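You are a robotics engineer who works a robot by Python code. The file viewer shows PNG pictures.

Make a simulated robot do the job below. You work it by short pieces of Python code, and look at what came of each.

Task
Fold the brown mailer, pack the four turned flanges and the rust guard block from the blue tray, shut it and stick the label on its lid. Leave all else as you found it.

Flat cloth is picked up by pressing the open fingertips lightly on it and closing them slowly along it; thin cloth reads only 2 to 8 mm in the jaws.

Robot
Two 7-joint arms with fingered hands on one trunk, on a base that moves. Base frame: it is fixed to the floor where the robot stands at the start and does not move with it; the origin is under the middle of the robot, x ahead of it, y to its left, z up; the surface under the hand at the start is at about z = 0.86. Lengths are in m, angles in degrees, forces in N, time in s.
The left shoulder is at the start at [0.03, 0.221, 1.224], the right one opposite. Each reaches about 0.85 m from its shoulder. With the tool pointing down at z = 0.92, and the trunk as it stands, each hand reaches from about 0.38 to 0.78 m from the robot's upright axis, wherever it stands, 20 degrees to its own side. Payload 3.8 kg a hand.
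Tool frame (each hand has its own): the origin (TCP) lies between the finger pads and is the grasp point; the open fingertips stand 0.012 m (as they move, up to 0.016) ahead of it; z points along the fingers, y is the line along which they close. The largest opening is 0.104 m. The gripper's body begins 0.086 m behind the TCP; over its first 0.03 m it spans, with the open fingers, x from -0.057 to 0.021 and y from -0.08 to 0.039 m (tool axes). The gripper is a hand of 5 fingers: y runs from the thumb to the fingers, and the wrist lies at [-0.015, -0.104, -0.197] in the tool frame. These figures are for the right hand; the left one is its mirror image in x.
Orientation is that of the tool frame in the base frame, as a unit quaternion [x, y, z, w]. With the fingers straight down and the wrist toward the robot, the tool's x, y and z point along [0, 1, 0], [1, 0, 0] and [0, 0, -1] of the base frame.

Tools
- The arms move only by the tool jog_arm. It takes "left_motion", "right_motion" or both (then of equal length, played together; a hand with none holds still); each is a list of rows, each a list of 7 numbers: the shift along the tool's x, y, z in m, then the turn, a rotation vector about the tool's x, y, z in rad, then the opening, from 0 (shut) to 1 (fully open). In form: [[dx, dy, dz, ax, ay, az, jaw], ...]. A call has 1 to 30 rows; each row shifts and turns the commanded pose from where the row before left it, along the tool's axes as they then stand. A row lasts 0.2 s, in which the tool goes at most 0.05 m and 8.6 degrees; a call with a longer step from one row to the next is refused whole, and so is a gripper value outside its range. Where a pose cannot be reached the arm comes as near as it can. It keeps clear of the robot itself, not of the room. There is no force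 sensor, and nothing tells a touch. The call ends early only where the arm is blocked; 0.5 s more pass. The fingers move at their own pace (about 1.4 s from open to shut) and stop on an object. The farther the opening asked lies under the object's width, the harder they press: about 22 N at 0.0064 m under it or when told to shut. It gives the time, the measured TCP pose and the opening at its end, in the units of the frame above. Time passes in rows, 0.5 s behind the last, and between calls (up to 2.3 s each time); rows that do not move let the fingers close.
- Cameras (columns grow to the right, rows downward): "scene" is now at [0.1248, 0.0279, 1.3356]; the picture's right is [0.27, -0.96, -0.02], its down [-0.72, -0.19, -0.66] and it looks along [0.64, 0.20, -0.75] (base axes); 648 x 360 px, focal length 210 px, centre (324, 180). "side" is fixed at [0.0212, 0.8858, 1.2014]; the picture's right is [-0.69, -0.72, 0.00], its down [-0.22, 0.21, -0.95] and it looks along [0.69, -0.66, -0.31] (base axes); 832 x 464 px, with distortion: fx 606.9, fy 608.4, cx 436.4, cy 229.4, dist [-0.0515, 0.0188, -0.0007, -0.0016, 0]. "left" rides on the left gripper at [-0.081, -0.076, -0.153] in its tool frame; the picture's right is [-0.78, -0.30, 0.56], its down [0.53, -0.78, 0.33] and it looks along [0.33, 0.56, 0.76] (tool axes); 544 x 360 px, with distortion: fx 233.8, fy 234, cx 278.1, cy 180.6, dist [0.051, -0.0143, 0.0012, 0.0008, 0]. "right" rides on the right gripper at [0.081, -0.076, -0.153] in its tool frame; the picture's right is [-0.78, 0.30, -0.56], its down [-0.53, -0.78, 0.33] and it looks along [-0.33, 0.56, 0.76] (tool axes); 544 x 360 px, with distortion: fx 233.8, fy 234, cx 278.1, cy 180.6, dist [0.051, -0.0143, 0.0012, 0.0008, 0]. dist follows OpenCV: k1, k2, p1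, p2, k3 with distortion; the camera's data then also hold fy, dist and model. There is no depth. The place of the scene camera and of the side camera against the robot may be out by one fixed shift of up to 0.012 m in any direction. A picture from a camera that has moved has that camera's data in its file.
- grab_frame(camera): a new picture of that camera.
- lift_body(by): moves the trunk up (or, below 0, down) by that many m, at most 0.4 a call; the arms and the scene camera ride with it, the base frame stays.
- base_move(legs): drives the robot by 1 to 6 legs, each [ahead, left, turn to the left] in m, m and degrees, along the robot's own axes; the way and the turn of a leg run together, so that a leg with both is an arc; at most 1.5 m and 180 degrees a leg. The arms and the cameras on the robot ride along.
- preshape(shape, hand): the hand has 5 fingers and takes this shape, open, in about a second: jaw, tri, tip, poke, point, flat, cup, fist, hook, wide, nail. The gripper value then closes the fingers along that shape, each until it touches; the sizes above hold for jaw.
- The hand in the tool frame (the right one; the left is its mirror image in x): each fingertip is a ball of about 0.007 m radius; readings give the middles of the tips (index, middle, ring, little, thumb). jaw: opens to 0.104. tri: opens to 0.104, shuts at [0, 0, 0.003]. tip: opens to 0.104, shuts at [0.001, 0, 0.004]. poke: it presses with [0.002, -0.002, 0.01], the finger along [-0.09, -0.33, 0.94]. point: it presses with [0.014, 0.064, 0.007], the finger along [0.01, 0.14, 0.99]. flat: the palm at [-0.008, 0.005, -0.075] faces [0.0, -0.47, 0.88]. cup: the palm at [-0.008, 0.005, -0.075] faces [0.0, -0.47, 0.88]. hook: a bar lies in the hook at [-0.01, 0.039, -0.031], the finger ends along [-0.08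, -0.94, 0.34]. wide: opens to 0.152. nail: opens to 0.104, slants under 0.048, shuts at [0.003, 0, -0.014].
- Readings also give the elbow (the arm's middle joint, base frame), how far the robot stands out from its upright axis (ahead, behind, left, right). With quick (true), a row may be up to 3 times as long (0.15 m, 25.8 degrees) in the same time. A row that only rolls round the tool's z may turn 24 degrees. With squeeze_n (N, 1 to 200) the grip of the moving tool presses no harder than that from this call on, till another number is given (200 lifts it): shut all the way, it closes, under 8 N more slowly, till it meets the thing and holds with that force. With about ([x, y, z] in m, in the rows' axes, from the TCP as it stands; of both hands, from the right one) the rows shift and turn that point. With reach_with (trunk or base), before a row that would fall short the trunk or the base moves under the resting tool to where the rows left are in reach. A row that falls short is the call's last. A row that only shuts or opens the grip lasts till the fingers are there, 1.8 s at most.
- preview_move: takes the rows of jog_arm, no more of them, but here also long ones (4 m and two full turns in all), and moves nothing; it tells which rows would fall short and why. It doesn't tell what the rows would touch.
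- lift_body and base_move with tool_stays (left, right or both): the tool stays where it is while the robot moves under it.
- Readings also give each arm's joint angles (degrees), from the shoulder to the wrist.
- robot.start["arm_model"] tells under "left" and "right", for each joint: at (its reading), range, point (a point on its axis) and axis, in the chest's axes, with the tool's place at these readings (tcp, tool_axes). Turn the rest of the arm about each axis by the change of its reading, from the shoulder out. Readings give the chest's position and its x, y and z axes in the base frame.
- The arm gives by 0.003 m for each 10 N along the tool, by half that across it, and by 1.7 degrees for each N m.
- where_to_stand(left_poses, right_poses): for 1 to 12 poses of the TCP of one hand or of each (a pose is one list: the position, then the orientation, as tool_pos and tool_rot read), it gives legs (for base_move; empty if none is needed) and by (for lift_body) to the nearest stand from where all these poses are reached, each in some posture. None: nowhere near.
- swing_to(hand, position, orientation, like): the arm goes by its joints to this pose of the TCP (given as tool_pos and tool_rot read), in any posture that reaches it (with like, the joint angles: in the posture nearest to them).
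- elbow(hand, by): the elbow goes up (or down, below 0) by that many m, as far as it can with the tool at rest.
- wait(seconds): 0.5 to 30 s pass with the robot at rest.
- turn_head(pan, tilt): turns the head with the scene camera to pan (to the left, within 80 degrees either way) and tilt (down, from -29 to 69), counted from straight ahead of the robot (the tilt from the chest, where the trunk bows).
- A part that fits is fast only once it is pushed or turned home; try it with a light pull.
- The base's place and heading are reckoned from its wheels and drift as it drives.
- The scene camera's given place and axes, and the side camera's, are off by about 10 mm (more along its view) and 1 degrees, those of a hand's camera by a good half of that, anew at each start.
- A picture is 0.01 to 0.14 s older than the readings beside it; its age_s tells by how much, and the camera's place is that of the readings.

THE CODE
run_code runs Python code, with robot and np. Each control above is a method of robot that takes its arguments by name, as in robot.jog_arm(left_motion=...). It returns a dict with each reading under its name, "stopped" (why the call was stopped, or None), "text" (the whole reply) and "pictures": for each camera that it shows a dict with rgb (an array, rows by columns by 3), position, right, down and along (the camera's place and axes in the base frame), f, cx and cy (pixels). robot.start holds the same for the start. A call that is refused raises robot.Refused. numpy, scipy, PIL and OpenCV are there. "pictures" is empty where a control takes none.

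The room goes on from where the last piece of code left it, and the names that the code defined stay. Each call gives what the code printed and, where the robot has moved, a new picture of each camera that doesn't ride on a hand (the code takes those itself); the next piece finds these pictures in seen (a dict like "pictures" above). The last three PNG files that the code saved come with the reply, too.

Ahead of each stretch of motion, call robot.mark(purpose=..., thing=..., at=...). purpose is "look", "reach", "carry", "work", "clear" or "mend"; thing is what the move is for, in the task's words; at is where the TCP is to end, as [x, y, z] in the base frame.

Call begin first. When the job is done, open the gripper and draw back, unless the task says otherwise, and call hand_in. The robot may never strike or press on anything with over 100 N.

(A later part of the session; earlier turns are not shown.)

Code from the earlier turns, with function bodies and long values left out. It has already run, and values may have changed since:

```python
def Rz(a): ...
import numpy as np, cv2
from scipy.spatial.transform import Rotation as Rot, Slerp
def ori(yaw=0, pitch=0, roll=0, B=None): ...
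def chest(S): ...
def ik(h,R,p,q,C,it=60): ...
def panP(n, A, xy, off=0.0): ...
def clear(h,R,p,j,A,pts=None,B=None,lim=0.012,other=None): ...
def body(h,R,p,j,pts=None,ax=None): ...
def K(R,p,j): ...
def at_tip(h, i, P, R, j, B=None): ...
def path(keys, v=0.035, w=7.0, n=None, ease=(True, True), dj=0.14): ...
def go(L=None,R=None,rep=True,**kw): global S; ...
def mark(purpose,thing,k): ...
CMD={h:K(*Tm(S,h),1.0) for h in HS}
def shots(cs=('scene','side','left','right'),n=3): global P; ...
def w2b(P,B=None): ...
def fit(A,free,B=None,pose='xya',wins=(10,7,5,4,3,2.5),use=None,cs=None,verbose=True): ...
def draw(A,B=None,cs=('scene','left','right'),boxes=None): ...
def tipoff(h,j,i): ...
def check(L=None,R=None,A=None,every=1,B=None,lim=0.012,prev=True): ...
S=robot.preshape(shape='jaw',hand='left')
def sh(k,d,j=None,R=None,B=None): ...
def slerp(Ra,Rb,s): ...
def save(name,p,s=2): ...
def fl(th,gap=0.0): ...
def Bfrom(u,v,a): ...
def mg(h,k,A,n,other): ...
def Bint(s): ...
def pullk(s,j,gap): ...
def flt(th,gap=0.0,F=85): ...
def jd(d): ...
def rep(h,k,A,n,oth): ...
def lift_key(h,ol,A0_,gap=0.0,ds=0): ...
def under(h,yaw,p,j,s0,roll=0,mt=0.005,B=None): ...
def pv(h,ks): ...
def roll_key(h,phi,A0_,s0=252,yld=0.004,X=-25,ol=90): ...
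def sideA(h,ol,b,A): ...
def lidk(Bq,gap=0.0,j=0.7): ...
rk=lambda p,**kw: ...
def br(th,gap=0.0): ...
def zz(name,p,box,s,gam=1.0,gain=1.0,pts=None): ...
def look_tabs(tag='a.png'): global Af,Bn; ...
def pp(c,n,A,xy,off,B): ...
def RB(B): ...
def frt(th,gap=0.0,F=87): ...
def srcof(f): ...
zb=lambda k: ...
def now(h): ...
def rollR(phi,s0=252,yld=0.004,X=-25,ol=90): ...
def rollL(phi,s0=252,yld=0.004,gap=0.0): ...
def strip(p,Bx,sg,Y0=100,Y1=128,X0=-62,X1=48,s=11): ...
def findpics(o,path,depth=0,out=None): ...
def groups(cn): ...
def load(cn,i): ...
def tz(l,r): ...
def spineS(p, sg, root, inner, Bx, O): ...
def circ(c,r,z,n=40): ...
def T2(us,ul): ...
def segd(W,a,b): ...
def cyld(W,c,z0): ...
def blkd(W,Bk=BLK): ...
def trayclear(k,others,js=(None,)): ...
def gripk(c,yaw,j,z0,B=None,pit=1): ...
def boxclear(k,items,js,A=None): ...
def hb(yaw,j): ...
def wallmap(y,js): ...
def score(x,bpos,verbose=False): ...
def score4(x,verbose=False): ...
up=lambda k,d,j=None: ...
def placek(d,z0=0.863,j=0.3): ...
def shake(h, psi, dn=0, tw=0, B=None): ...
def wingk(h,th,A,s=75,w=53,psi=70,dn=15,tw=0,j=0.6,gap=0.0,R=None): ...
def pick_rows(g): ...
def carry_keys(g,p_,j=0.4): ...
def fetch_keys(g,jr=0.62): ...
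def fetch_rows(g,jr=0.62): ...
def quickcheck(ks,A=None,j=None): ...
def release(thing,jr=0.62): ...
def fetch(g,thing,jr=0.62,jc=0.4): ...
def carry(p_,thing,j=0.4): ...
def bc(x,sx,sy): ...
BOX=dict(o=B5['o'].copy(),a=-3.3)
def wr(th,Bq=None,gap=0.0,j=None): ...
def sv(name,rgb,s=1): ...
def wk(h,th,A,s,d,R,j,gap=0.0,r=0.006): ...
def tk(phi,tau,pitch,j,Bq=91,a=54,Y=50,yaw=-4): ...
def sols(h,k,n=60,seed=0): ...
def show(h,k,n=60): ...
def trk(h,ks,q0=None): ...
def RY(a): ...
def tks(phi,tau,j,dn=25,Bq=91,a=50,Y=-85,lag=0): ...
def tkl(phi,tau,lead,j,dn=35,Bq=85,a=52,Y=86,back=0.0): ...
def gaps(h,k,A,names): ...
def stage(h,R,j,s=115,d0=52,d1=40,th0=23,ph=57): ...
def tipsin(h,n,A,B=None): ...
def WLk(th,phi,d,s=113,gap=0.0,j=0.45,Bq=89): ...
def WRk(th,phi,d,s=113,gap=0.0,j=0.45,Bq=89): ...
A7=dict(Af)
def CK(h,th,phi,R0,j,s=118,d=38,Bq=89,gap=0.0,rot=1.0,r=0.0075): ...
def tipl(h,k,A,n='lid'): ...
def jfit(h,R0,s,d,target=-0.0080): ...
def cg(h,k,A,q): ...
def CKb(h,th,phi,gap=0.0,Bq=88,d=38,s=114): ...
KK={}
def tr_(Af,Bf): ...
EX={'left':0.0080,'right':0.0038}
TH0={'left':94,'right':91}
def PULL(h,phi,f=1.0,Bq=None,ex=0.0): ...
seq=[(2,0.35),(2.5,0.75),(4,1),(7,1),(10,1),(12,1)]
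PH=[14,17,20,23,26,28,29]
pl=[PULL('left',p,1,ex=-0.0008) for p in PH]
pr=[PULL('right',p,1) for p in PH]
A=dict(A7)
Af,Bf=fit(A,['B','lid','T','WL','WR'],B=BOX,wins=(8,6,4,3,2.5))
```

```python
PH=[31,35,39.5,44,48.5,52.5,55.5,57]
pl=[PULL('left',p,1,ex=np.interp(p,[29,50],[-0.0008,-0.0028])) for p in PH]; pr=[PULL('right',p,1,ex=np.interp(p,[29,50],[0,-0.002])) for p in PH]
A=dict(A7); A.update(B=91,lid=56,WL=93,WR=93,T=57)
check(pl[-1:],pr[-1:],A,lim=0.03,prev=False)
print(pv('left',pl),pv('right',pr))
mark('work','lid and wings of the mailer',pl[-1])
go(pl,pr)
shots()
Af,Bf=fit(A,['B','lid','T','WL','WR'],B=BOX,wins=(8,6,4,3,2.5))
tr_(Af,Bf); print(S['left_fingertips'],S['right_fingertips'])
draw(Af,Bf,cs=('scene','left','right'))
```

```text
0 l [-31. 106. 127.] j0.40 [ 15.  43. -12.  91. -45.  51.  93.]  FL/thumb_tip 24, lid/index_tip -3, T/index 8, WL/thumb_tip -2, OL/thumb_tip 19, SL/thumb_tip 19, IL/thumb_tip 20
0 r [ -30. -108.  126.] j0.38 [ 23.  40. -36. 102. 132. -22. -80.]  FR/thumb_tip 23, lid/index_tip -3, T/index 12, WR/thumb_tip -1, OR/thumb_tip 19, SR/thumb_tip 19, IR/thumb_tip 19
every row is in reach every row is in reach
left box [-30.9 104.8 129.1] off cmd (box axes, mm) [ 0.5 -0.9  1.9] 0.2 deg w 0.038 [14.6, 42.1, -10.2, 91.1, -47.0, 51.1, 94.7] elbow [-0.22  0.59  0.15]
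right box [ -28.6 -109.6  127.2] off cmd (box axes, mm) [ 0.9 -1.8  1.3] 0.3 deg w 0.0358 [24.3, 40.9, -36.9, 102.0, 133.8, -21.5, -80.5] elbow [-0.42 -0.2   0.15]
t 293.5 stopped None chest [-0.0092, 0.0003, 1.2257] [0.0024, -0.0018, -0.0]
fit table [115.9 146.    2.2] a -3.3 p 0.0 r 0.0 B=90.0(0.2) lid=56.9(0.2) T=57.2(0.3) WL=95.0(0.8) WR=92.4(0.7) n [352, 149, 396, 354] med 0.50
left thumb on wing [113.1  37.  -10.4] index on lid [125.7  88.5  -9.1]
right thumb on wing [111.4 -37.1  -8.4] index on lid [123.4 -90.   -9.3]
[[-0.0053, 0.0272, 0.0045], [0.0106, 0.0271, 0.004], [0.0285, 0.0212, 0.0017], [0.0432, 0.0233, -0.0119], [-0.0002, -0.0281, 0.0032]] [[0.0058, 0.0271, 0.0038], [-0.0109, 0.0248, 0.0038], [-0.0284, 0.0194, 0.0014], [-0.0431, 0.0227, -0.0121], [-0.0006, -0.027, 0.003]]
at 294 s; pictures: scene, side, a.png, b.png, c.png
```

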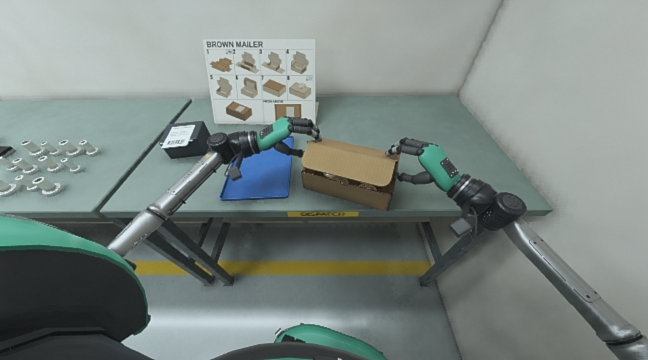

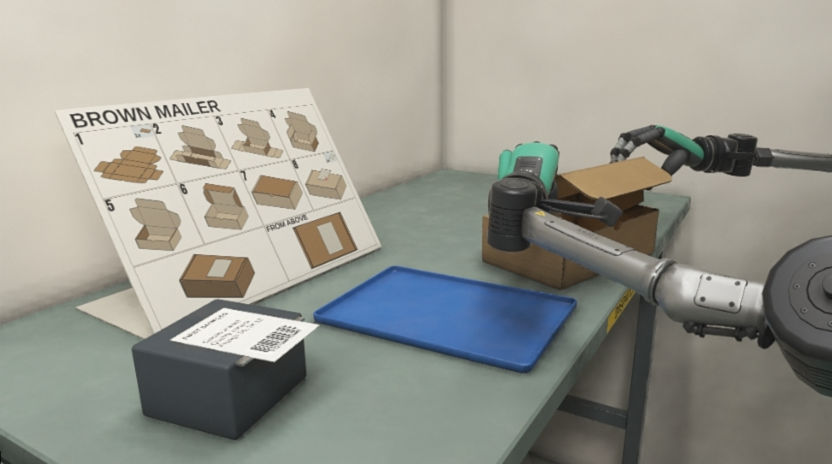

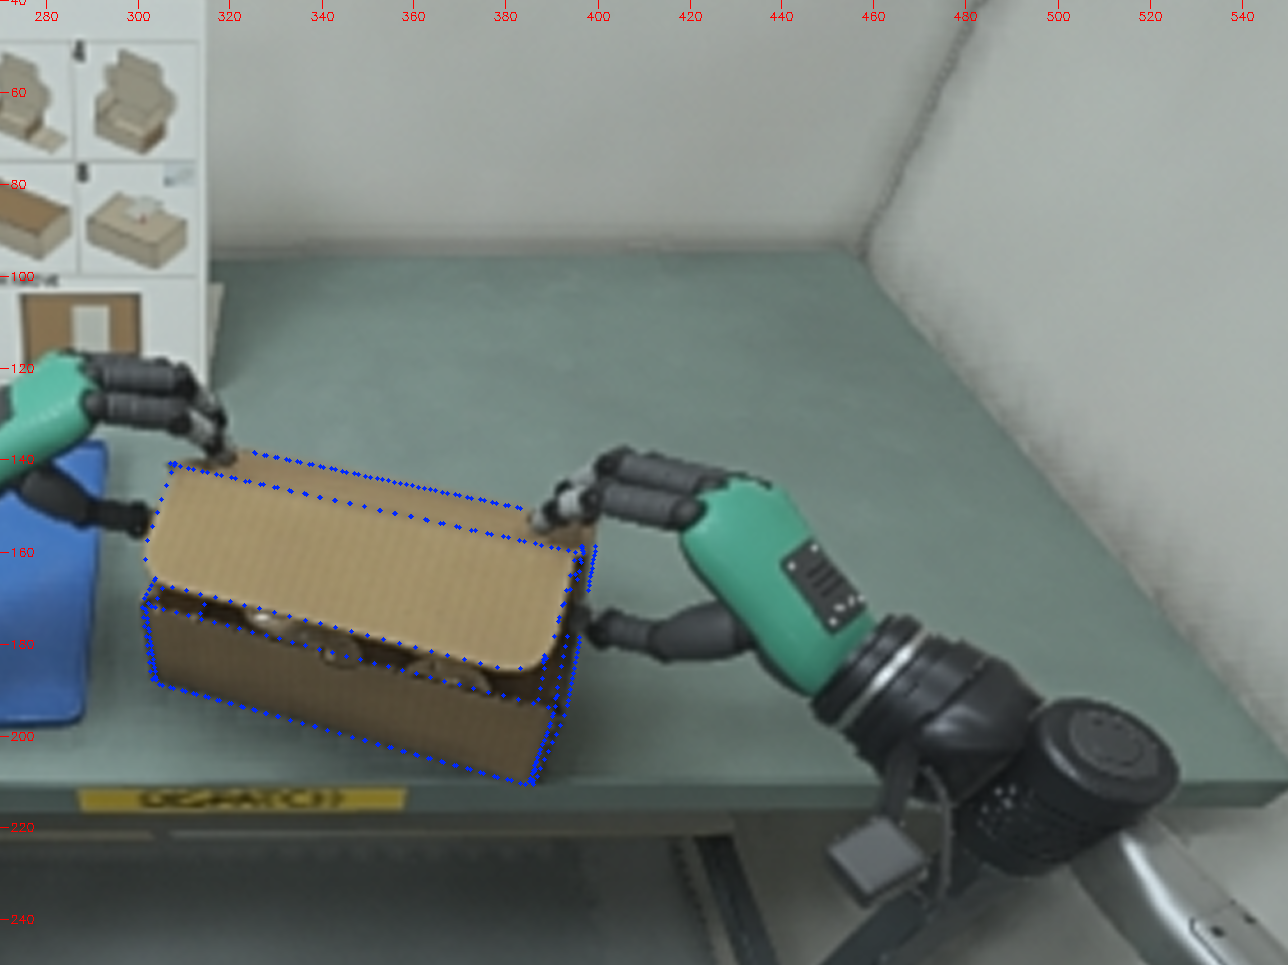

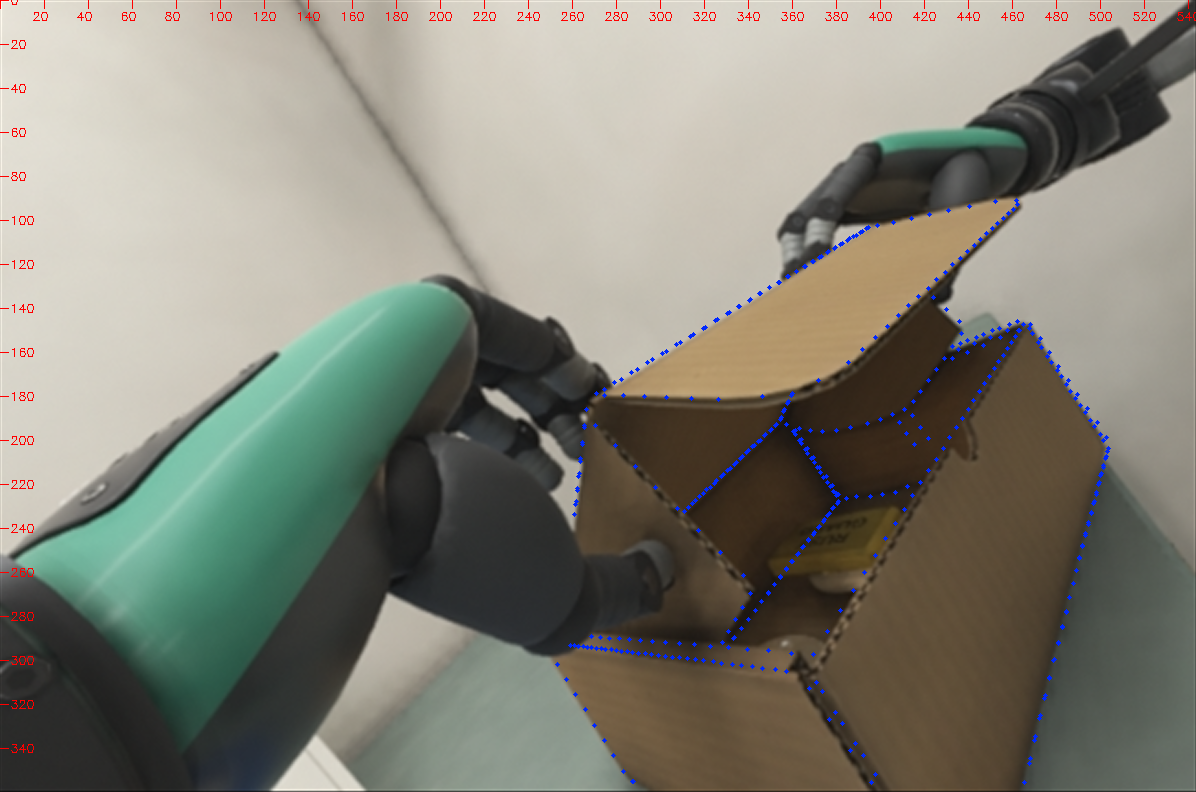

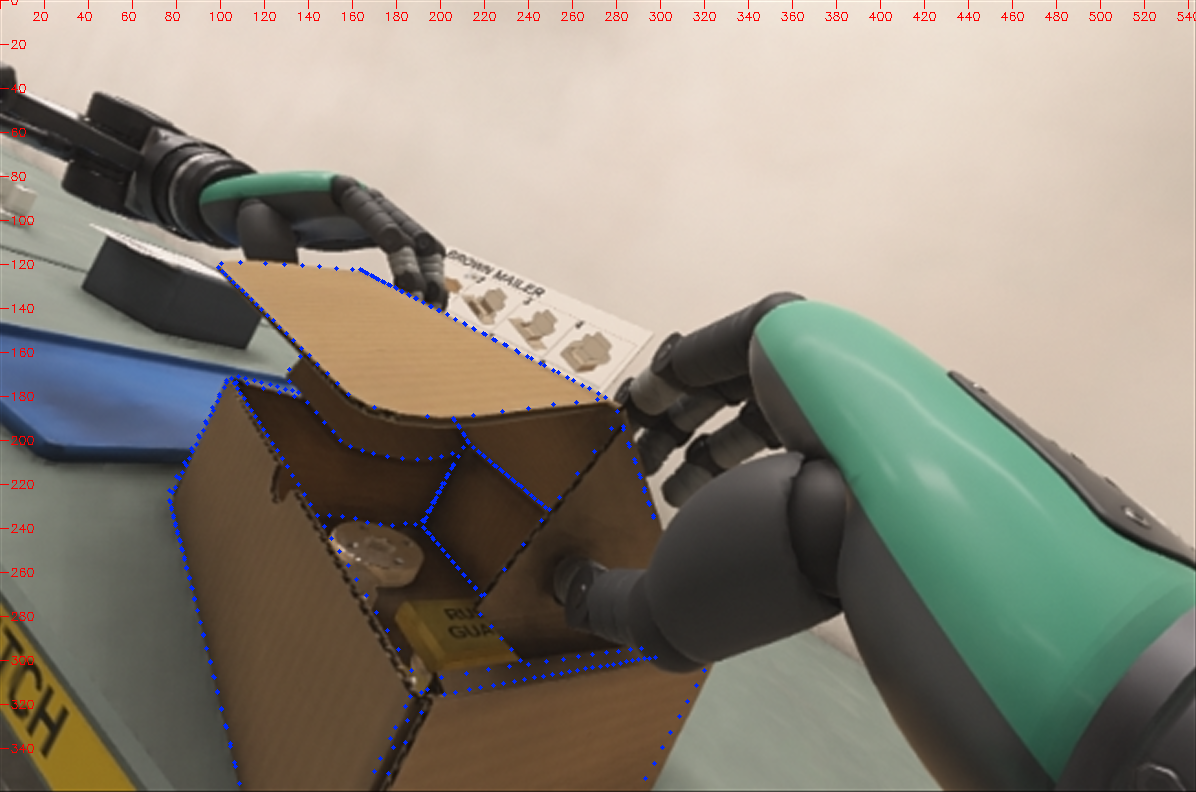

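```python
BOX_old=dict(BOX); BOX['o']=np.array(Bf['o']); BOX['a']=float(Bf['a']); A8=dict(Af); print(BOX)
def TK(phi,tau,Bq=88,a=47,s=130,Y=0,yaw=12,gap=0.0,hover=0.0,under=0.0,pitch=None,j=None,rt=0.0075,rf=0.006):
    A=dict(A8); A['B']=Bq; A['lid']=phi+90-Bq; A['T']=tau
    Pt=panP('T',A,(310+a,Y),-(0.0022+rt+gap)); Pf=panP('lid',A,(154.5+s,Y),-(0.0022+rf+hover))
    v=Pf-Pt; p=np.degrees(np.arctan2(v[2],v[0])) if pitch is None else pitch
    W=np.hypot(v[0],v[2])/np.cos(np.radians(yaw))
    if j is None:
        js=np.linspace(0.2,0.9,141); Ws=np.array([tipoff('right',x,1)[1]-tipoff('right',x,4)[1] for x in js]); j=float(np.interp(W,Ws,js))
    # yaw about the lid's normal-ish axis keeps the finger row level with the lid
    R=Rz(BOX['a'])@Rot.from_euler('y',-p,degrees=True).as_matrix()@Rz(-BOX['a'])@ori(yaw,0)
    k=at_tip('right',4,Pt,R,j)
    return K(k[0],k[1],j-under/0.104),A,p
for phi,tau in ((57,85),(58,95),(60,103),(64,103),(69,102)):
    k,A,p=TK(phi,tau,yaw=5); print(phi,tau,'pitch %.0f j %.2f'%(p,k[2]),(w2b(k[1])*1000).round(0),tipl('right',k,A)[:4,[0,2]].tolist(),clear('right',*k,A,None,None,0.012,body('left',*now('left'))[0]))
print((w2b(CMD['right'][1])*1000).round(0),CMD['right'][2])
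k0=CMD['right']
kA=TK(57,57,Bq=90,yaw=5,gap=0.010,pitch=22,j=0.54)[0]
KR=[k0,sh(k0,(-0.004,-0.016,0.010),0.52),sh(k0,(-0.040,-0.016,0.056),0.54,slerp(k0[0],kA[0],0.2)),sh(kA,(0,-0.055,0.016),None,slerp(k0[0],kA[0],0.65)),kA]
pr=path(KR,v=0.025,w=7); print(len(pr))
check(None,pr,A8,lim=0.012)
```

```text
{'o': array([0.5488, 0.0779, 0.863 ]), 'a': -3.294280385021454}
57 85 pitch 21 j 0.51 [-54.   3. 142.] [[130.0, -8.0], [128.0, -9.0], [130.0, -13.0], [142.0, -23.0]] lid/index_tip -1, T/thumb_tip 1
58 95 pitch 29 j 0.48 [-53.   3. 136.] [[130.0, -8.0], [128.0, -9.0], [130.0, -13.0], [143.0, -22.0]] lid/index_tip -1, T/thumb_tip 1
60 103 pitch 37 j 0.45 [-52.   3. 130.] [[129.0, -8.0], [128.0, -10.0], [131.0, -13.0], [144.0, -20.0]] lid/index_tip -1, T/thumb_tip 1
64 103 pitch 41 j 0.45 [-56.   3. 120.] [[129.0, -8.0], [128.0, -10.0], [131.0, -13.0], [144.0, -20.0]] lid/index_tip -1, T/thumb_tip 1
69 102 pitch 45 j 0.45 [-60.   3. 108.] [[129.0, -8.0], [128.0, -10.0], [131.0, -13.0], [144.0, -21.0]] F/thumb_tip 1, lid/index_tip -1, T/thumb_tip 1
[ -27. -106.  126.] 0.38000000000000017
13
0 r [ -28. -115.  129.] j0.46 [ 23.  41. -35. 103. 133. -23. -80.]  lid/index_tip 4, WR/thumb_tip 7
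1 r [ -33. -122.  139.] j0.52 [ 22.  43. -33. 105. 131. -22. -77.]  
2 r [ -50. -122.  160.] j0.53 [ 25.  52. -40. 115. 126. -10. -65.]  
3 r [ -65. -122.  179.] j0.54 [ 55.  66. -73. 124. 134.  10. -58.]  
4 r [ -67. -118.  184.] j0.54 [ 74.  66. -91. 128. 152.  21. -70.]  
5 r [ -67. -105.  186.] j0.54 [  88.   61. -104.  131.  164.   33.  -74.]  T/thumb_tip 11
6 r [-68. -86. 188.] j0.54 [ 133.   31. -147.  132.  164.   52.  -34.]  
7 r [-69. -66. 189.] j0.54 [ 131.   27. -147.  130.  164.   54.  -31.] ERR 14 7 
8 r [-70. -49. 189.] j0.54 [ 130.   25. -147.  129.  164.   56.  -29.] ERR 27 14 
9 r [-70. -33. 187.] j0.54 [ 69.  47. -90. 129. 164.  61. -86.] ERR 57 16 
10 r [-70. -17. 182.] j0.54 [  32.    2.  -49.  119.  162.   88. -140.]  
11 r [-70.  -4. 176.] j0.54 [  33.   -4.  -50.  113.  156.   92. -140.]  
12 r [-70.   3. 173.] j0.54 [  33.   -8.  -50.  110.  153.   94. -140.]  T/thumb_tip 11
every row is in reach
at 294 s; pictures: scene, side
```

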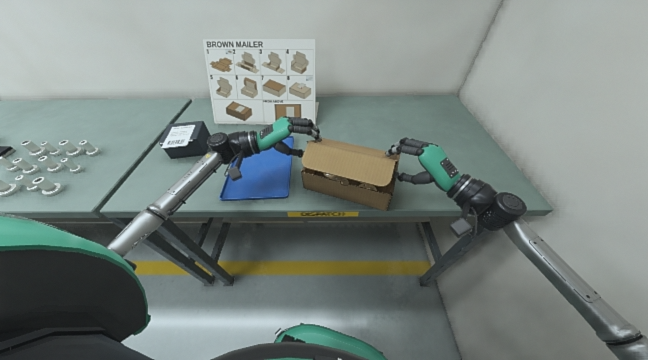

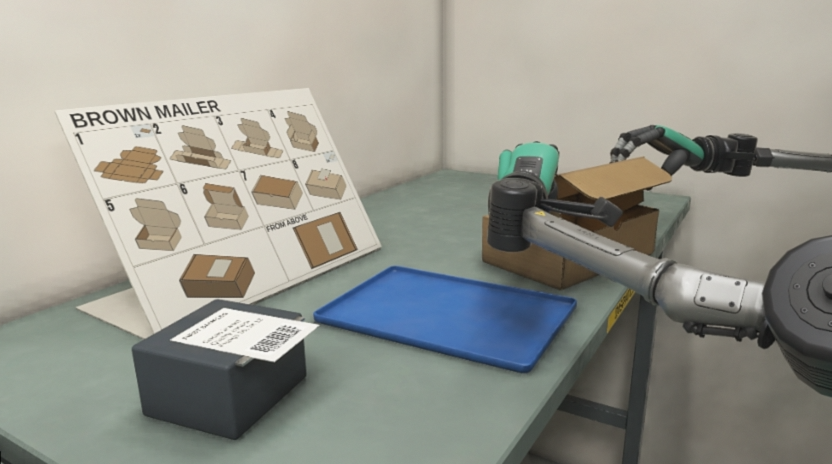

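```python
def TK(phi,tau,Bq=88,a=47,s=130,Y=0,dn=60,gap=0.0,hover=0.0,under=0.0,pitch=None,j=None,rt=0.0075,rf=0.006):
    A=dict(A8); A['B']=Bq; A['lid']=phi+90-Bq; A['T']=tau
    Pt=panP('T',A,(310+a,Y),-(0.0022+rt+gap)); Pf=panP('lid',A,(154.5+s,Y),-(0.0022+rf+hover)); v=Pf-Pt
    Rs=shake('right',90,dn); Q=Rz(-BOX['a'])@Rs
    js=np.linspace(0.2,0.9,141); V=np.array([Q@(tipoff('right',x,0)-tipoff('right',x,4)) for x in js]); Ws=np.hypot(V[:,0],V[:,2])
    if j is None: j=float(np.interp(np.hypot(v[0],v[2]),Ws,js))
    v0=Q@(tipoff('right',j,0)-tipoff('right',j,4))
    p=np.degrees(np.arctan2(v[2],v[0])-np.arctan2(v0[2],v0[0])) if pitch is None else pitch
    k=at_tip('right',4,Pt,RY(p)@Rs,j)
    return K(k[0],k[1],j-under/0.104),A,p
C=chest(S)
for dn_ in (35,45,55,65,75):
  for Y_ in (0,-30):
    kA=TK(57,57,Bq=90,dn=dn_,Y=Y_,gap=0.010,pitch=24,j=0.54)[0]
    KR=[k0,sh(k0,(-0.004,-0.016,0.010),0.52),sh(k0,(-0.040,-0.016,0.056),0.54,slerp(k0[0],kA[0],0.3)),sh(kA,(0,-0.045,0.014),None,slerp(k0[0],kA[0],0.75)),kA]
    ks=path(KR,v=0.025,w=7)+[TK(p,t,dn=dn_,Y=Y_)[0] for p,t in ((57,85),(58,95),(60,103),(69,102))]
    q=np.array(S['right_joint angles'],float); Qs=[]; w=0
    for k in ks:
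        q,e,er,pts=ik('right',k[0],k[1],q,C,20); Qs.append(q.copy()); w=max(w,e*1000+er)
    Qs=np.array(Qs); print(dn_,Y_,'maxstep',np.abs(np.diff(Qs,axis=0)).max().round(0),'err %.0f'%w,Qs[-5].round(0),Qs[-1].round(0))
```

```text
35 0 maxstep 20.0 err 0 [ 78.  42. -98. 121. 163.  42. -37.] [  70.   36. -107.  107.  125.   48.  -18.]
35 -30 maxstep 18.0 err 0 [ 78.  48. -99. 123. 162.  39. -35.] [  65.   43. -102.  110.  120.   43.  -18.]
45 0 maxstep 39.0 err 27 [ 121.   25. -139.  122.  164.   53.   -3.] [  82.   31. -118.  111.  141.   61.  -28.]
45 -30 maxstep 41.0 err 7 [ 128.   19. -147.  125.  164.   55.    8.] [  95.   29. -133.  114.  142.   66.  -16.]
55 0 maxstep 135.0 err 33 [ 128.   15. -147.  121.  164.   53.    6.] [   9.   12.  -42.  113.  147.   32. -112.]
55 -30 maxstep 91.0 err 27 [ 127.   21. -147.  125.  164.   54.    0.] [ 29.  33. -62. 117. 142.  44. -80.]
65 0 maxstep 122.0 err 53 [ 127.   17. -147.  122.  164.   53.   -1.] [  14.   13.  -50.  113.  138.   46. -107.]
65 -30 maxstep 139.0 err 48 [ 126.   23. -147.  126.  164.   55.   -7.] [   2.    6.  -38.  117.  143.   36. -124.]
75 0 maxstep 82.0 err 45 [  20.   -8.  -42.  118.  153.   80. -139.] [  11.    4.  -49.  111.  129.   52. -116.]
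75 -30 maxstep 135.0 err 30 [  15.   -9.  -38.  122.  154.   78. -145.] [   6.    6.  -44.  115.  131.   48. -120.]
at 294 s; pictures: none, as the robot has not moved
```

```python
print('now'); show('right',CMD['right'],50)
kA=TK(57,57,Bq=90,dn=85,Y=0,gap=0.010,pitch=14,j=0.66)[0]; print('pre',(w2b(kA[1])*1000).round(0)); show('right',kA,50)
kE,A,p=TK(60,103,dn=85,s=110); print('end',p,kE[2]); show('right',kE,50)
def sim(h,ks,q0=None):
    q=np.array(S[h+'_joint angles'] if q0 is None else q0,float); Qs=[q.copy()]; w=0
    for k in ks:
        q,e,er,pts=ik(h,k[0],k[1],q,C,20); Qs.append(q.copy()); w=max(w,e*1000+er)
    return np.array(Qs),w
res=[]
for ax in ((1,0,0),(0,1,0),(0,0,1),(-1,0,0),(0,-1,0),(0,0,-1),(1,0,1),(-1,0,1),(1,0,-1),(-1,0,-1),(1,1,0),(-1,1,0),(1,-1,0),(-1,-1,0),(0,1,1),(0,-1,1),(0,1,-1),(0,-1,-1)):
    for ang in (15,28):
        a=np.array(ax,float); D=Rot.from_rotvec(a/np.linalg.norm(a)*np.radians(ang)).as_matrix()
        KR=[k0,sh(k0,(-0.004,-0.016,0.010),0.52),sh(k0,(-0.040,-0.018,0.060),0.6,D@slerp(k0[0],kA[0],0.25)),sh(kA,(0,-0.055,0.016),None,D@slerp(k0[0],kA[0],0.6)),kA]
        ks=path(KR,v=0.025,w=7); Qs,w=sim('right',ks)
        res.append((np.abs(np.diff(Qs,axis=0)).max(),w,ax,ang,len(ks),Qs[-1].round(0)))
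for r in sorted(res,key=lambda r:r[0])[:8]: print(round(r[0]),round(r[1]),r[2:])
```

```text
now
    [ 10.  -0.   0. 102.  82. -58. -63.] elbow [ 0.09 -0.22  0.94]
    [ 14.  24. -18. 102. 103. -36. -64.] elbow [ 0.1  -0.33  0.96]
    [ 24.  41. -38. 102. 136. -21. -83.] elbow [ 0.13 -0.4   1.01]
    [  54.   54.  -76.  102. -144.  -19. -146.] elbow [ 0.18 -0.44  1.1 ]
    [  78.   54. -106.  102. -114.  -29. -166.] elbow [ 0.22 -0.44  1.16]
    [  10.   -4.    3.  102. -101.   61.  116.] elbow [ 0.09 -0.2   0.94]
    [ 18.  34. -28. 102. -62.  27. 109.] elbow [ 0.12 -0.37  0.99]
    [ 30.  46. -46. 102. -27.  18.  84.] elbow [ 0.15 -0.41  1.04]
    [ 48.  53. -69. 102.  24.  18.  43.] elbow [ 0.17 -0.44  1.09]
    [ 62.  55. -86. 102.  49.  22.  25.] elbow [ 0.19 -0.44  1.12]
    [  91.   50. -124.  102.   78.   37.    9.] elbow [ 0.24 -0.43  1.2 ]
pre [-62.  -0. 170.]
    [ 30. -14. -41. 108. -26. -95.  38.] elbow [ 0.17 -0.13  0.98]
    [  62.   10.  -66.  108.   11. -100.   74.] elbow [ 0.28 -0.24  1.08]
    [  28.  -16.  -40.  108.  153.   94. -144.] elbow [ 0.17 -0.12  0.98]
    [  88.   16.  -89.  108. -147.   91.  -84.] elbow [ 0.32 -0.27  1.19]
end 21.982910369479736 0.5521050831649984
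    [ 20. -13. -41. 106. -35. -78.  39.] elbow [ 0.13 -0.14  0.96]
    [ 54.  11. -69. 106.  -4. -91.  74.] elbow [ 0.26 -0.25  1.04]
    [  21.  -12.  -42.  106.  146.   78. -140.] elbow [ 0.13 -0.14  0.96]
    [  90.   14. -102.  106. -157.   85.  -74.] elbow [ 0.32 -0.26  1.2 ]
17 0 ((1, 0, -1), 28, 18, array([  30.,  -14.,  -41.,  108.,  155.,   95., -142.]))
18 0 ((0, -1, -1), 28, 18, array([  30.,  -14.,  -41.,  108.,  154.,   95., -142.]))
18 0 ((0, 1, 1), 28, 19, array([ 82.,  15., -84., 108.,  29., -93.,  91.]))
20 0 ((-1, 0, 1), 28, 18, array([ 69.,  13., -73., 108.,  18., -98.,  81.]))
21 0 ((0, -1, -1), 15, 15, array([  31.,  -13.,  -42.,  108.,  156.,   95., -141.]))
21 0 ((0, -1, 0), 28, 19, array([  30.,  -14.,  -41.,  108.,  155.,   95., -142.]))
24 0 ((1, -1, 0), 28, 19, array([  30.,  -14.,  -41.,  108.,  155.,   95., -142.]))
25 3 ((0, -1, 0), 15, 14, array([  29.,  -15.,  -41.,  108.,  154.,   95., -143.]))
at 294 s; pictures: none, as the robot has not moved
```

```python
qlow=[10,0,0,102,82,-58,-63]
kA=TK(57,57,Bq=90,dn=85,Y=0,gap=0.010,pitch=14,j=0.66)[0]
KR=[k0,sh(k0,(-0.004,-0.016,0.010),0.52),sh(k0,(-0.036,-0.018,0.058),0.6,slerp(k0[0],kA[0],0.3)),sh(kA,(0,-0.055,0.016),None,slerp(k0[0],kA[0],0.72)),kA]
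pr=path(KR,v=0.028,w=7.5); Qs,w=sim('right',pr,qlow); print(len(pr),w,np.abs(np.diff(Qs,axis=0)).max(),Qs[-1].round(0))
WLb=body('left',*now('left'),ik('left',*now('left')[:2],np.array(S['left_joint angles'],float),C,20)[3])[0]
for k,q in zip(pr,Qs[1:]):
    print((w2b(k[1])*1000).round(0),q.round(0),clear('right',*k,A8,ik('right',k[0],k[1],q,C,5)[3],None,0.012,WLb))
for phi,tau in ((57,70),(57,85),(58,95),(60,103),(64,103),(69,102)):
    k,A,p=TK(phi,tau,dn=85,s=112); print(phi,tau,'pitch %.0f j %.2f'%(p,k[2]),(w2b(k[1])*1000).round(0),tipl('right',k,A)[:4,[0,2]].tolist(),clear('right',*k,A,None,None,0.012,WLb))
```

```text
13 3.584952354122649e-05 18.149870802934178 [ 31. -12. -42. 108. -24. -96.  40.]
[ -28. -114.  129.] [ 10.   2.   0. 103.  84. -58. -62.] lid/index_tip 4, WR/thumb_tip 6
[ -32. -122.  138.] [  9.   4.   0. 105.  84. -58. -60.] 
[ -43. -122.  155.] [  7.   5.  -1. 113.  77. -54. -50.] 
[ -56. -123.  174.] [  5.   7.  -4. 123.  61. -52. -32.] 
[ -63. -124.  184.] [  5.   6.  -6. 129.  45. -56. -17.] 
[ -63. -117.  185.] [  6.   4. -10. 131.  32. -59.  -8.] 
[ -62. -102.  185.] [  8.   0. -15. 131.  18. -64.   0.] T/thumb_tip 11
[-62. -82. 185.] [ 11.  -3. -21. 130.   5. -69.   9.] 
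[-62. -62. 186.] [ 15.  -5. -27. 127.  -6. -75.  16.] 
[-62. -44. 185.] [ 19.  -8. -33. 123. -14. -82.  23.] 
[-62. -26. 179.] [ 24. -10. -37. 117. -20. -88.  30.] 
[-62.  -9. 173.] [ 28. -12. -40. 111. -23. -93.  36.] 
[-62.  -0. 170.] [ 31. -12. -42. 108. -24. -96.  40.] T/thumb_tip 11
57 70 pitch 3 j 0.68 [-49.  -0. 142.] [[112.0, -9.0], [110.0, -8.0], [111.0, -10.0], [121.0, -22.0]] lid/middle_tip -2, T/thumb_tip 1
57 85 pitch 11 j 0.62 [-46.  -0. 137.] [[112.0, -9.0], [110.0, -8.0], [111.0, -10.0], [122.0, -20.0]] lid/middle_tip -1, T/thumb_tip 1
58 95 pitch 17 j 0.58 [-44.  -0. 132.] [[112.0, -9.0], [110.0, -8.0], [111.0, -10.0], [123.0, -19.0]] lid/middle_tip -1, T/thumb_tip 1
60 103 pitch 23 j 0.54 [-44.  -0. 126.] [[112.0, -9.0], [110.0, -8.0], [111.0, -10.0], [123.0, -19.0]] lid/middle_tip -1, T/thumb_tip 1
64 103 pitch 27 j 0.54 [-47.  -0. 117.] [[112.0, -9.0], [110.0, -8.0], [111.0, -10.0], [123.0, -19.0]] lid/middle_tip -1, T/thumb_tip 1
69 102 pitch 32 j 0.55 [-51.  -0. 105.] [[112.0, -9.0], [110.0, -8.0], [111.0, -10.0], [123.0, -19.0]] F/thumb_tip 1, lid/middle_tip -1, T/thumb_tip 1
at 294 s; pictures: none, as the robot has not moved
```

```python
kl=CMD['left']
pl=[sh(kl,(0,0.0015,0)),sh(kl,(0,0.003,0)),sh(kl,(0,0.003,0))]
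pa=[K(k0[0],sh(k0,(0,-0.005,0.001))[1],0.52),K(k0[0],sh(k0,(-0.002,-0.013,0.007))[1],0.52),K(k0[0],sh(k0,(-0.005,-0.017,0.013))[1],0.52)]
mark('reach','tuck flap of the mailer lid',kA)
go(pl,pa)
if S['right_grip_width']>0.047:
    S=robot.elbow(hand='right',by=-0.07); print(S['stopped'],S['right_joint angles'],S['right_elbow'],S['t'])
    k0=CMD['right']; print('off',((np.array(S['right_tool_pos'])-k0[1])*1000).round(1))
shots()
Af,Bf=fit(dict(A8),['B','lid','T','WL','WR'],B=BOX,wins=(8,6,4,3,2.5))
```

```text
left box [-28.1 109.6 129. ] off cmd (box axes, mm) [ 0.5 -1.3  1.8] 0.1 deg w 0.0378 [14.8, 42.2, -10.2, 90.7, -46.8, 51.3, 94.7] elbow [-0.22  0.59  0.15]
right box [ -30.9 -123.1  139.8] off cmd (box axes, mm) [ 0.8 -0.4  0.9] 0.3 deg w 0.052 [23.1, 44.2, -34.8, 104.8, 134.5, -21.8, -78.5] elbow [-0.43 -0.21  0.16]
t 294.6 stopped None chest [-0.009, 0.0003, 1.2257] [0.0024, -0.0018, -0.0]
None [12.0, 23.2, -13.1, 104.6, 100.3, -40.3, -60.5] [0.0953, -0.3305, 0.9608] 295.9
off [ 0.9 -0.6  0.9]
fit table [114.9 147.8   2.2] a -3.2 p 0.0 r 0.0 B=89.6(0.2) lid=56.7(0.2) T=58.1(0.3) WL=90.6(1.0) WR=88.1(0.6) n [415, 156, 401, 353] med 0.52
at 296 s; pictures: scene, side
```

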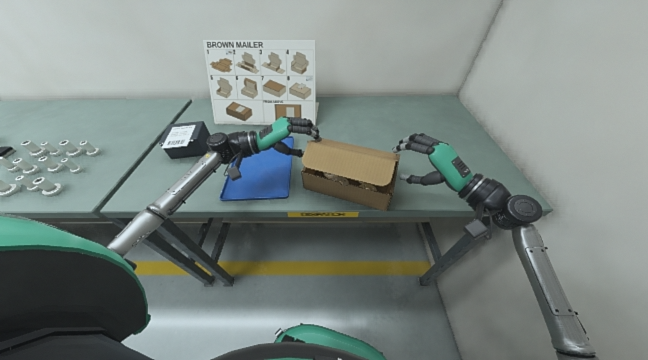

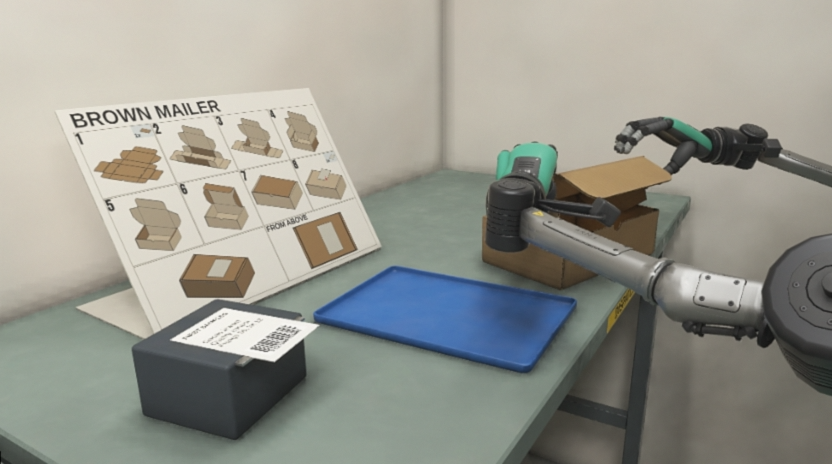

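```python
BOX['o']=np.array(Bf['o']); BOX['a']=float(Bf['a']); A8=dict(Af)
kA=TK(56.3,58,Bq=89.6,dn=85,Y=0,gap=0.008,pitch=12,j=0.66)[0]
k0=CMD['right']
KR=[k0,sh(k0,(-0.032,-0.003,0.046),0.6,slerp(k0[0],kA[0],0.3)),sh(kA,(0,-0.055,0.018),None,slerp(k0[0],kA[0],0.72)),kA]
pr=path(KR,v=0.028,w=7.5,ease=(True,True)); Qs,w=sim('right',pr); print(len(pr),w,np.abs(np.diff(Qs,axis=0)).max(),Qs[-1].round(0))
cl=[clear('right',*k,A8,None,None,0.007,WLb) for k in pr]; print(cl)
assert np.abs(np.diff(Qs,axis=0)).max()<30 and not any(cl[1:-1])
print(pv('right',pr))
go(None,pr)
shots()
Af,Bf=fit(dict(A8),['B','lid','T','WL','WR'],B=BOX,wins=(8,6,4,3,2.5))
print(tipsin('right','T',Af,Bf)[4]-[310,0,0])
draw(Af,Bf,cs=('scene','left','right'))
```

```text
11 0.0033744342696168587 23.594841077695968 [ 36.  -9. -44. 106. -17. -98.  44.]
['', '', '', '', '', '', '', '', '', '', '']
every row is in reach
left box [-26.3 108.5 128.9] off cmd (box axes, mm) [ 0.5 -1.   1.7] 0.1 deg w 0.0378 [14.8, 42.1, -10.2, 90.6, -46.8, 51.4, 94.6] elbow [-0.22  0.59  0.15]
right box [-58.8  -1.1 169.7] off cmd (box axes, mm) [ 0.3 -0.9  2. ] 0.2 deg w 0.0705 [43.5, -2.6, -49.4, 106.0, -7.9, -100.6, 52.2] elbow [-0.26 -0.02  0.15]
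t 298.6 stopped None chest [-0.0092, 0.0009, 1.2258] [0.0024, -0.0018, -0.0]
fit table [116.1 147.8   2.2] a -3.7 p 0.0 r 0.0 B=90.0(0.2) lid=56.4(0.3) T=58.3(0.5) WL=93.4(1.0) WR=88.9(1.2) n [136, 137, 389, 195] med 0.65
[ 46.5  -2.4 -21.6]
at 299 s; pictures: scene, side, a.png, b.png, c.png
```

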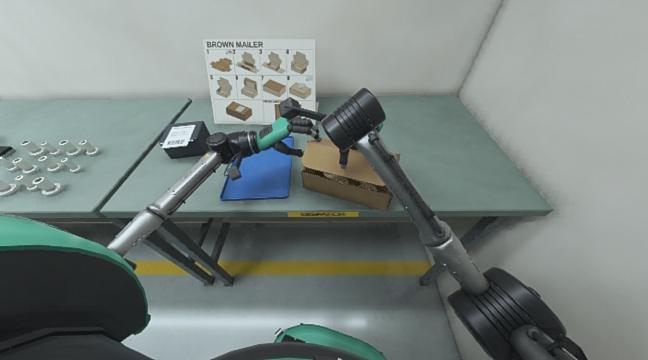

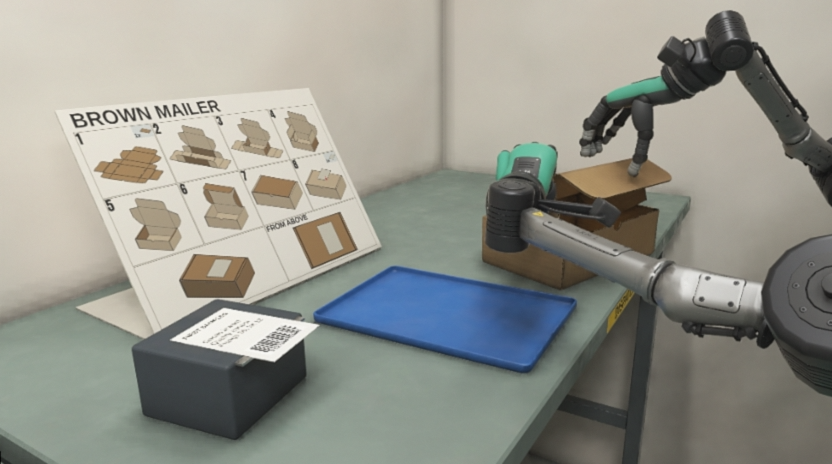

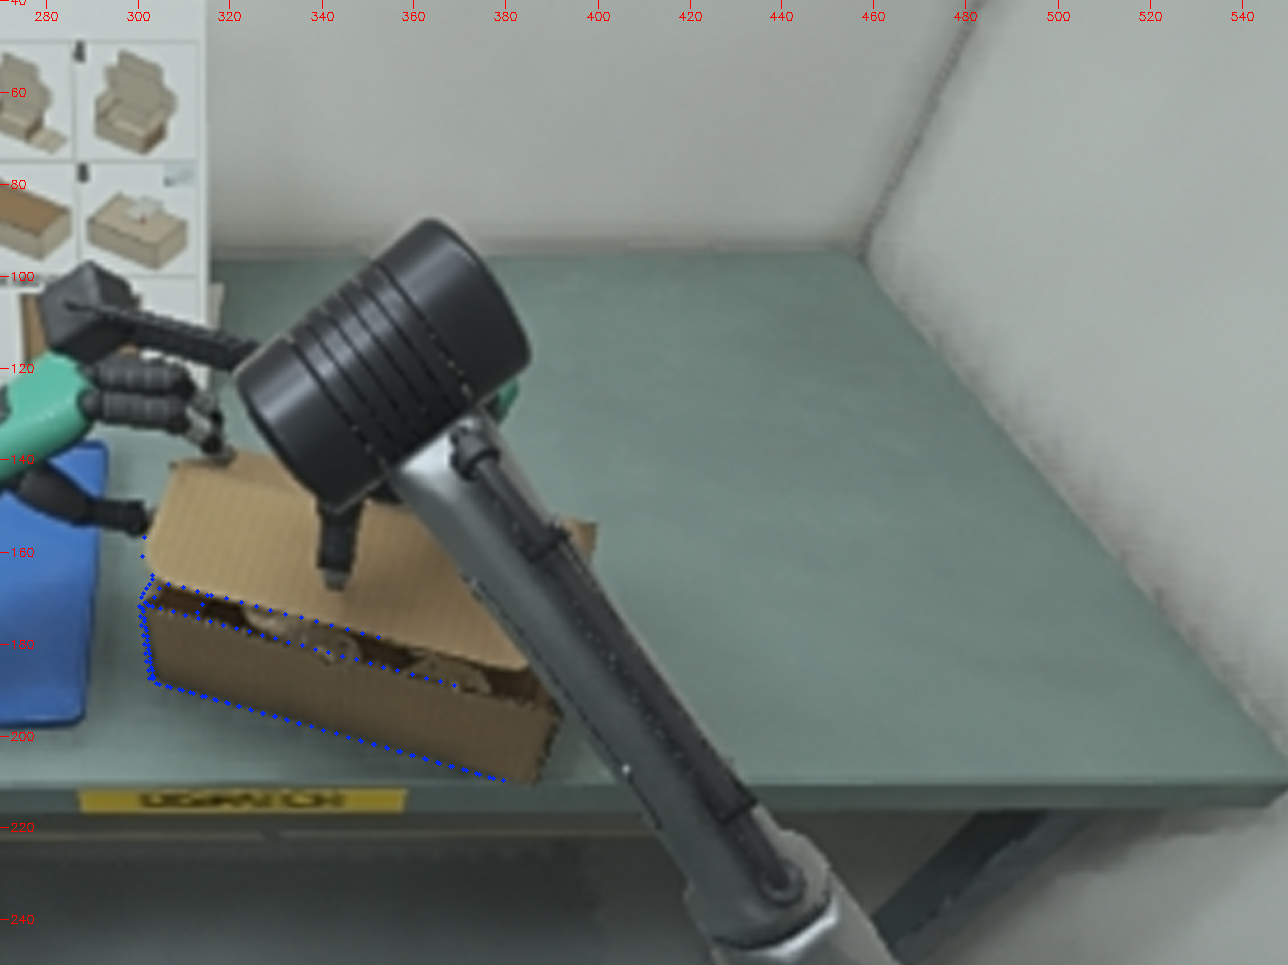

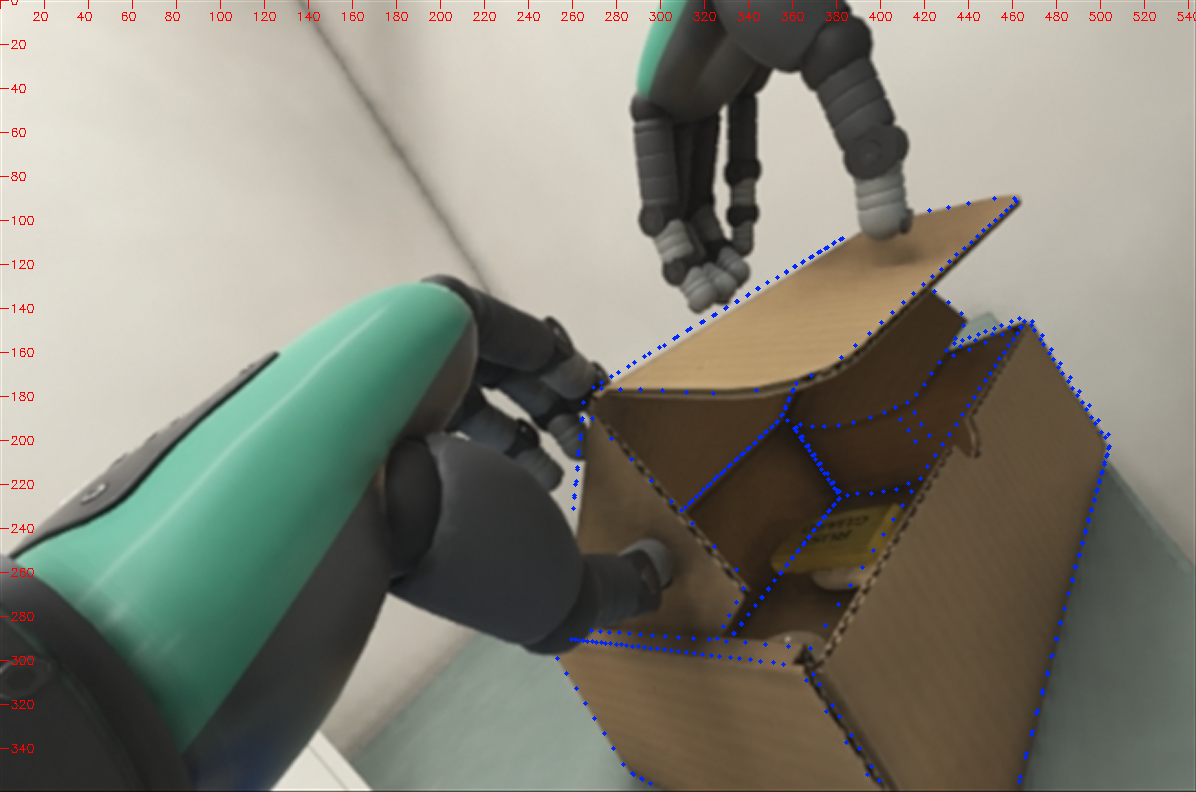

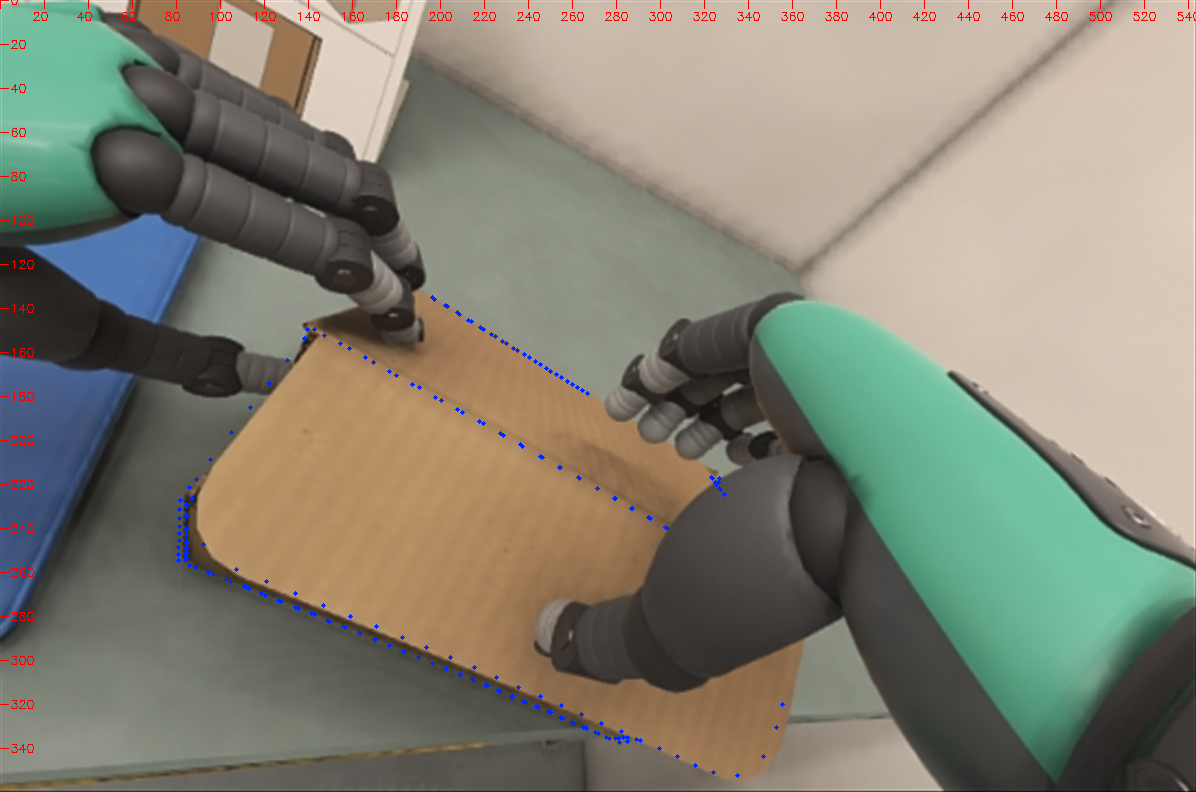

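```python
b2=(-0.0003,0.001,-0.002)
seq=[dict(phi=56.5,tau=58,gap=0.003,pitch=11,j=0.66,a=50),dict(phi=56.5,tau=63,pitch=10,j=0.66,a=50),dict(phi=56.5,tau=70,pitch=9,j=0.655,a=49.5),
     dict(phi=56.5,tau=77,pitch=9,j=0.645,a=49),dict(phi=56.5,tau=84,a=48,hover=0.0005),dict(phi=57,tau=90,a=47.5,under=0.001),dict(phi=57.3,tau=95,a=47,under=0.0015),
     dict(phi=57.7,tau=99,a=46.5,under=0.002),dict(phi=58,tau=102,a=46,under=0.002),dict(phi=58,tau=103,a=46,under=0.002)]
pr=[sh(TK(Bq=88,dn=85,s=112,**d)[0],b2) for d in seq]
print([(w2b(k[1])*1000).round(0).tolist()+[round(k[2],2)] for k in pr],pv('right',pr))
mark('work','tuck flap of the mailer lid',pr[-1])
go(None,pr)
shots()
A=dict(A8); A.update(B=88,lid=60,T=100)
Af,Bf=fit(A,['B','lid','T'],B=BOX,wins=(10,7,5,4,3,2.5))
print(tipsin('right','T',Af,Bf)[4]-[310,0,0],tipsin('right','lid',Af,Bf)[:3]-[154.5,0,0]); print(S['right_fingertips'])
draw(Af,Bf,cs=('scene','left','right'))
```

```text
[[-58.0, 1.0, 159.0, 0.66], [-55.0, 1.0, 151.0, 0.66], [-53.0, 1.0, 145.0, 0.66], [-50.0, 1.0, 140.0, 0.65], [-46.0, 1.0, 136.0, 0.64], [-45.0, 1.0, 133.0, 0.6], [-44.0, 1.0, 131.0, 0.56], [-43.0, 1.0, 130.0, 0.54], [-42.0, 1.0, 129.0, 0.52], [-42.0, 1.0, 128.0, 0.51]] every row is in reach
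left box [-26.7 108.2 129. ] off cmd (box axes, mm) [ 0.1 -1.3  1.8] 0.3 deg w 0.0423 [14.8, 42.1, -10.2, 90.6, -46.8, 51.4, 94.6] elbow [-0.22  0.59  0.15]
right box [-43.2   0.1 131.9] off cmd (box axes, mm) [-1.1 -0.7  3.4] 0.5 deg w 0.0549 [41.8, 4.0, -56.9, 105.4, -13.4, -90.1, 60.0] elbow [-0.28 -0.05  0.14]
t 301.0 stopped None chest [-0.0111, 0.0004, 1.2261] [0.0024, -0.0018, -0.0]
fit table [121.1 145.5   2.2] a -3.8 p 0.0 r 0.0 B=88.9(0.3) lid=62.6(0.3) T=84.9(0.5) n [55, 103, 271, 208] med 0.67
[40.5 -0.4 -6.1] [[117.6   6.3 -13.4]
 [117.1  -9.9 -11.1]
 [118.5 -26.  -14.1]]
[[0.0058, 0.0342, 0.0037], [-0.0105, 0.0326, 0.0041], [-0.0263, 0.0337, -0.0003], [-0.0422, 0.0348, -0.0124], [0.0002, -0.0357, 0.0027]]
at 301 s; pictures: scene, side, a.png, b.png, c.png
```

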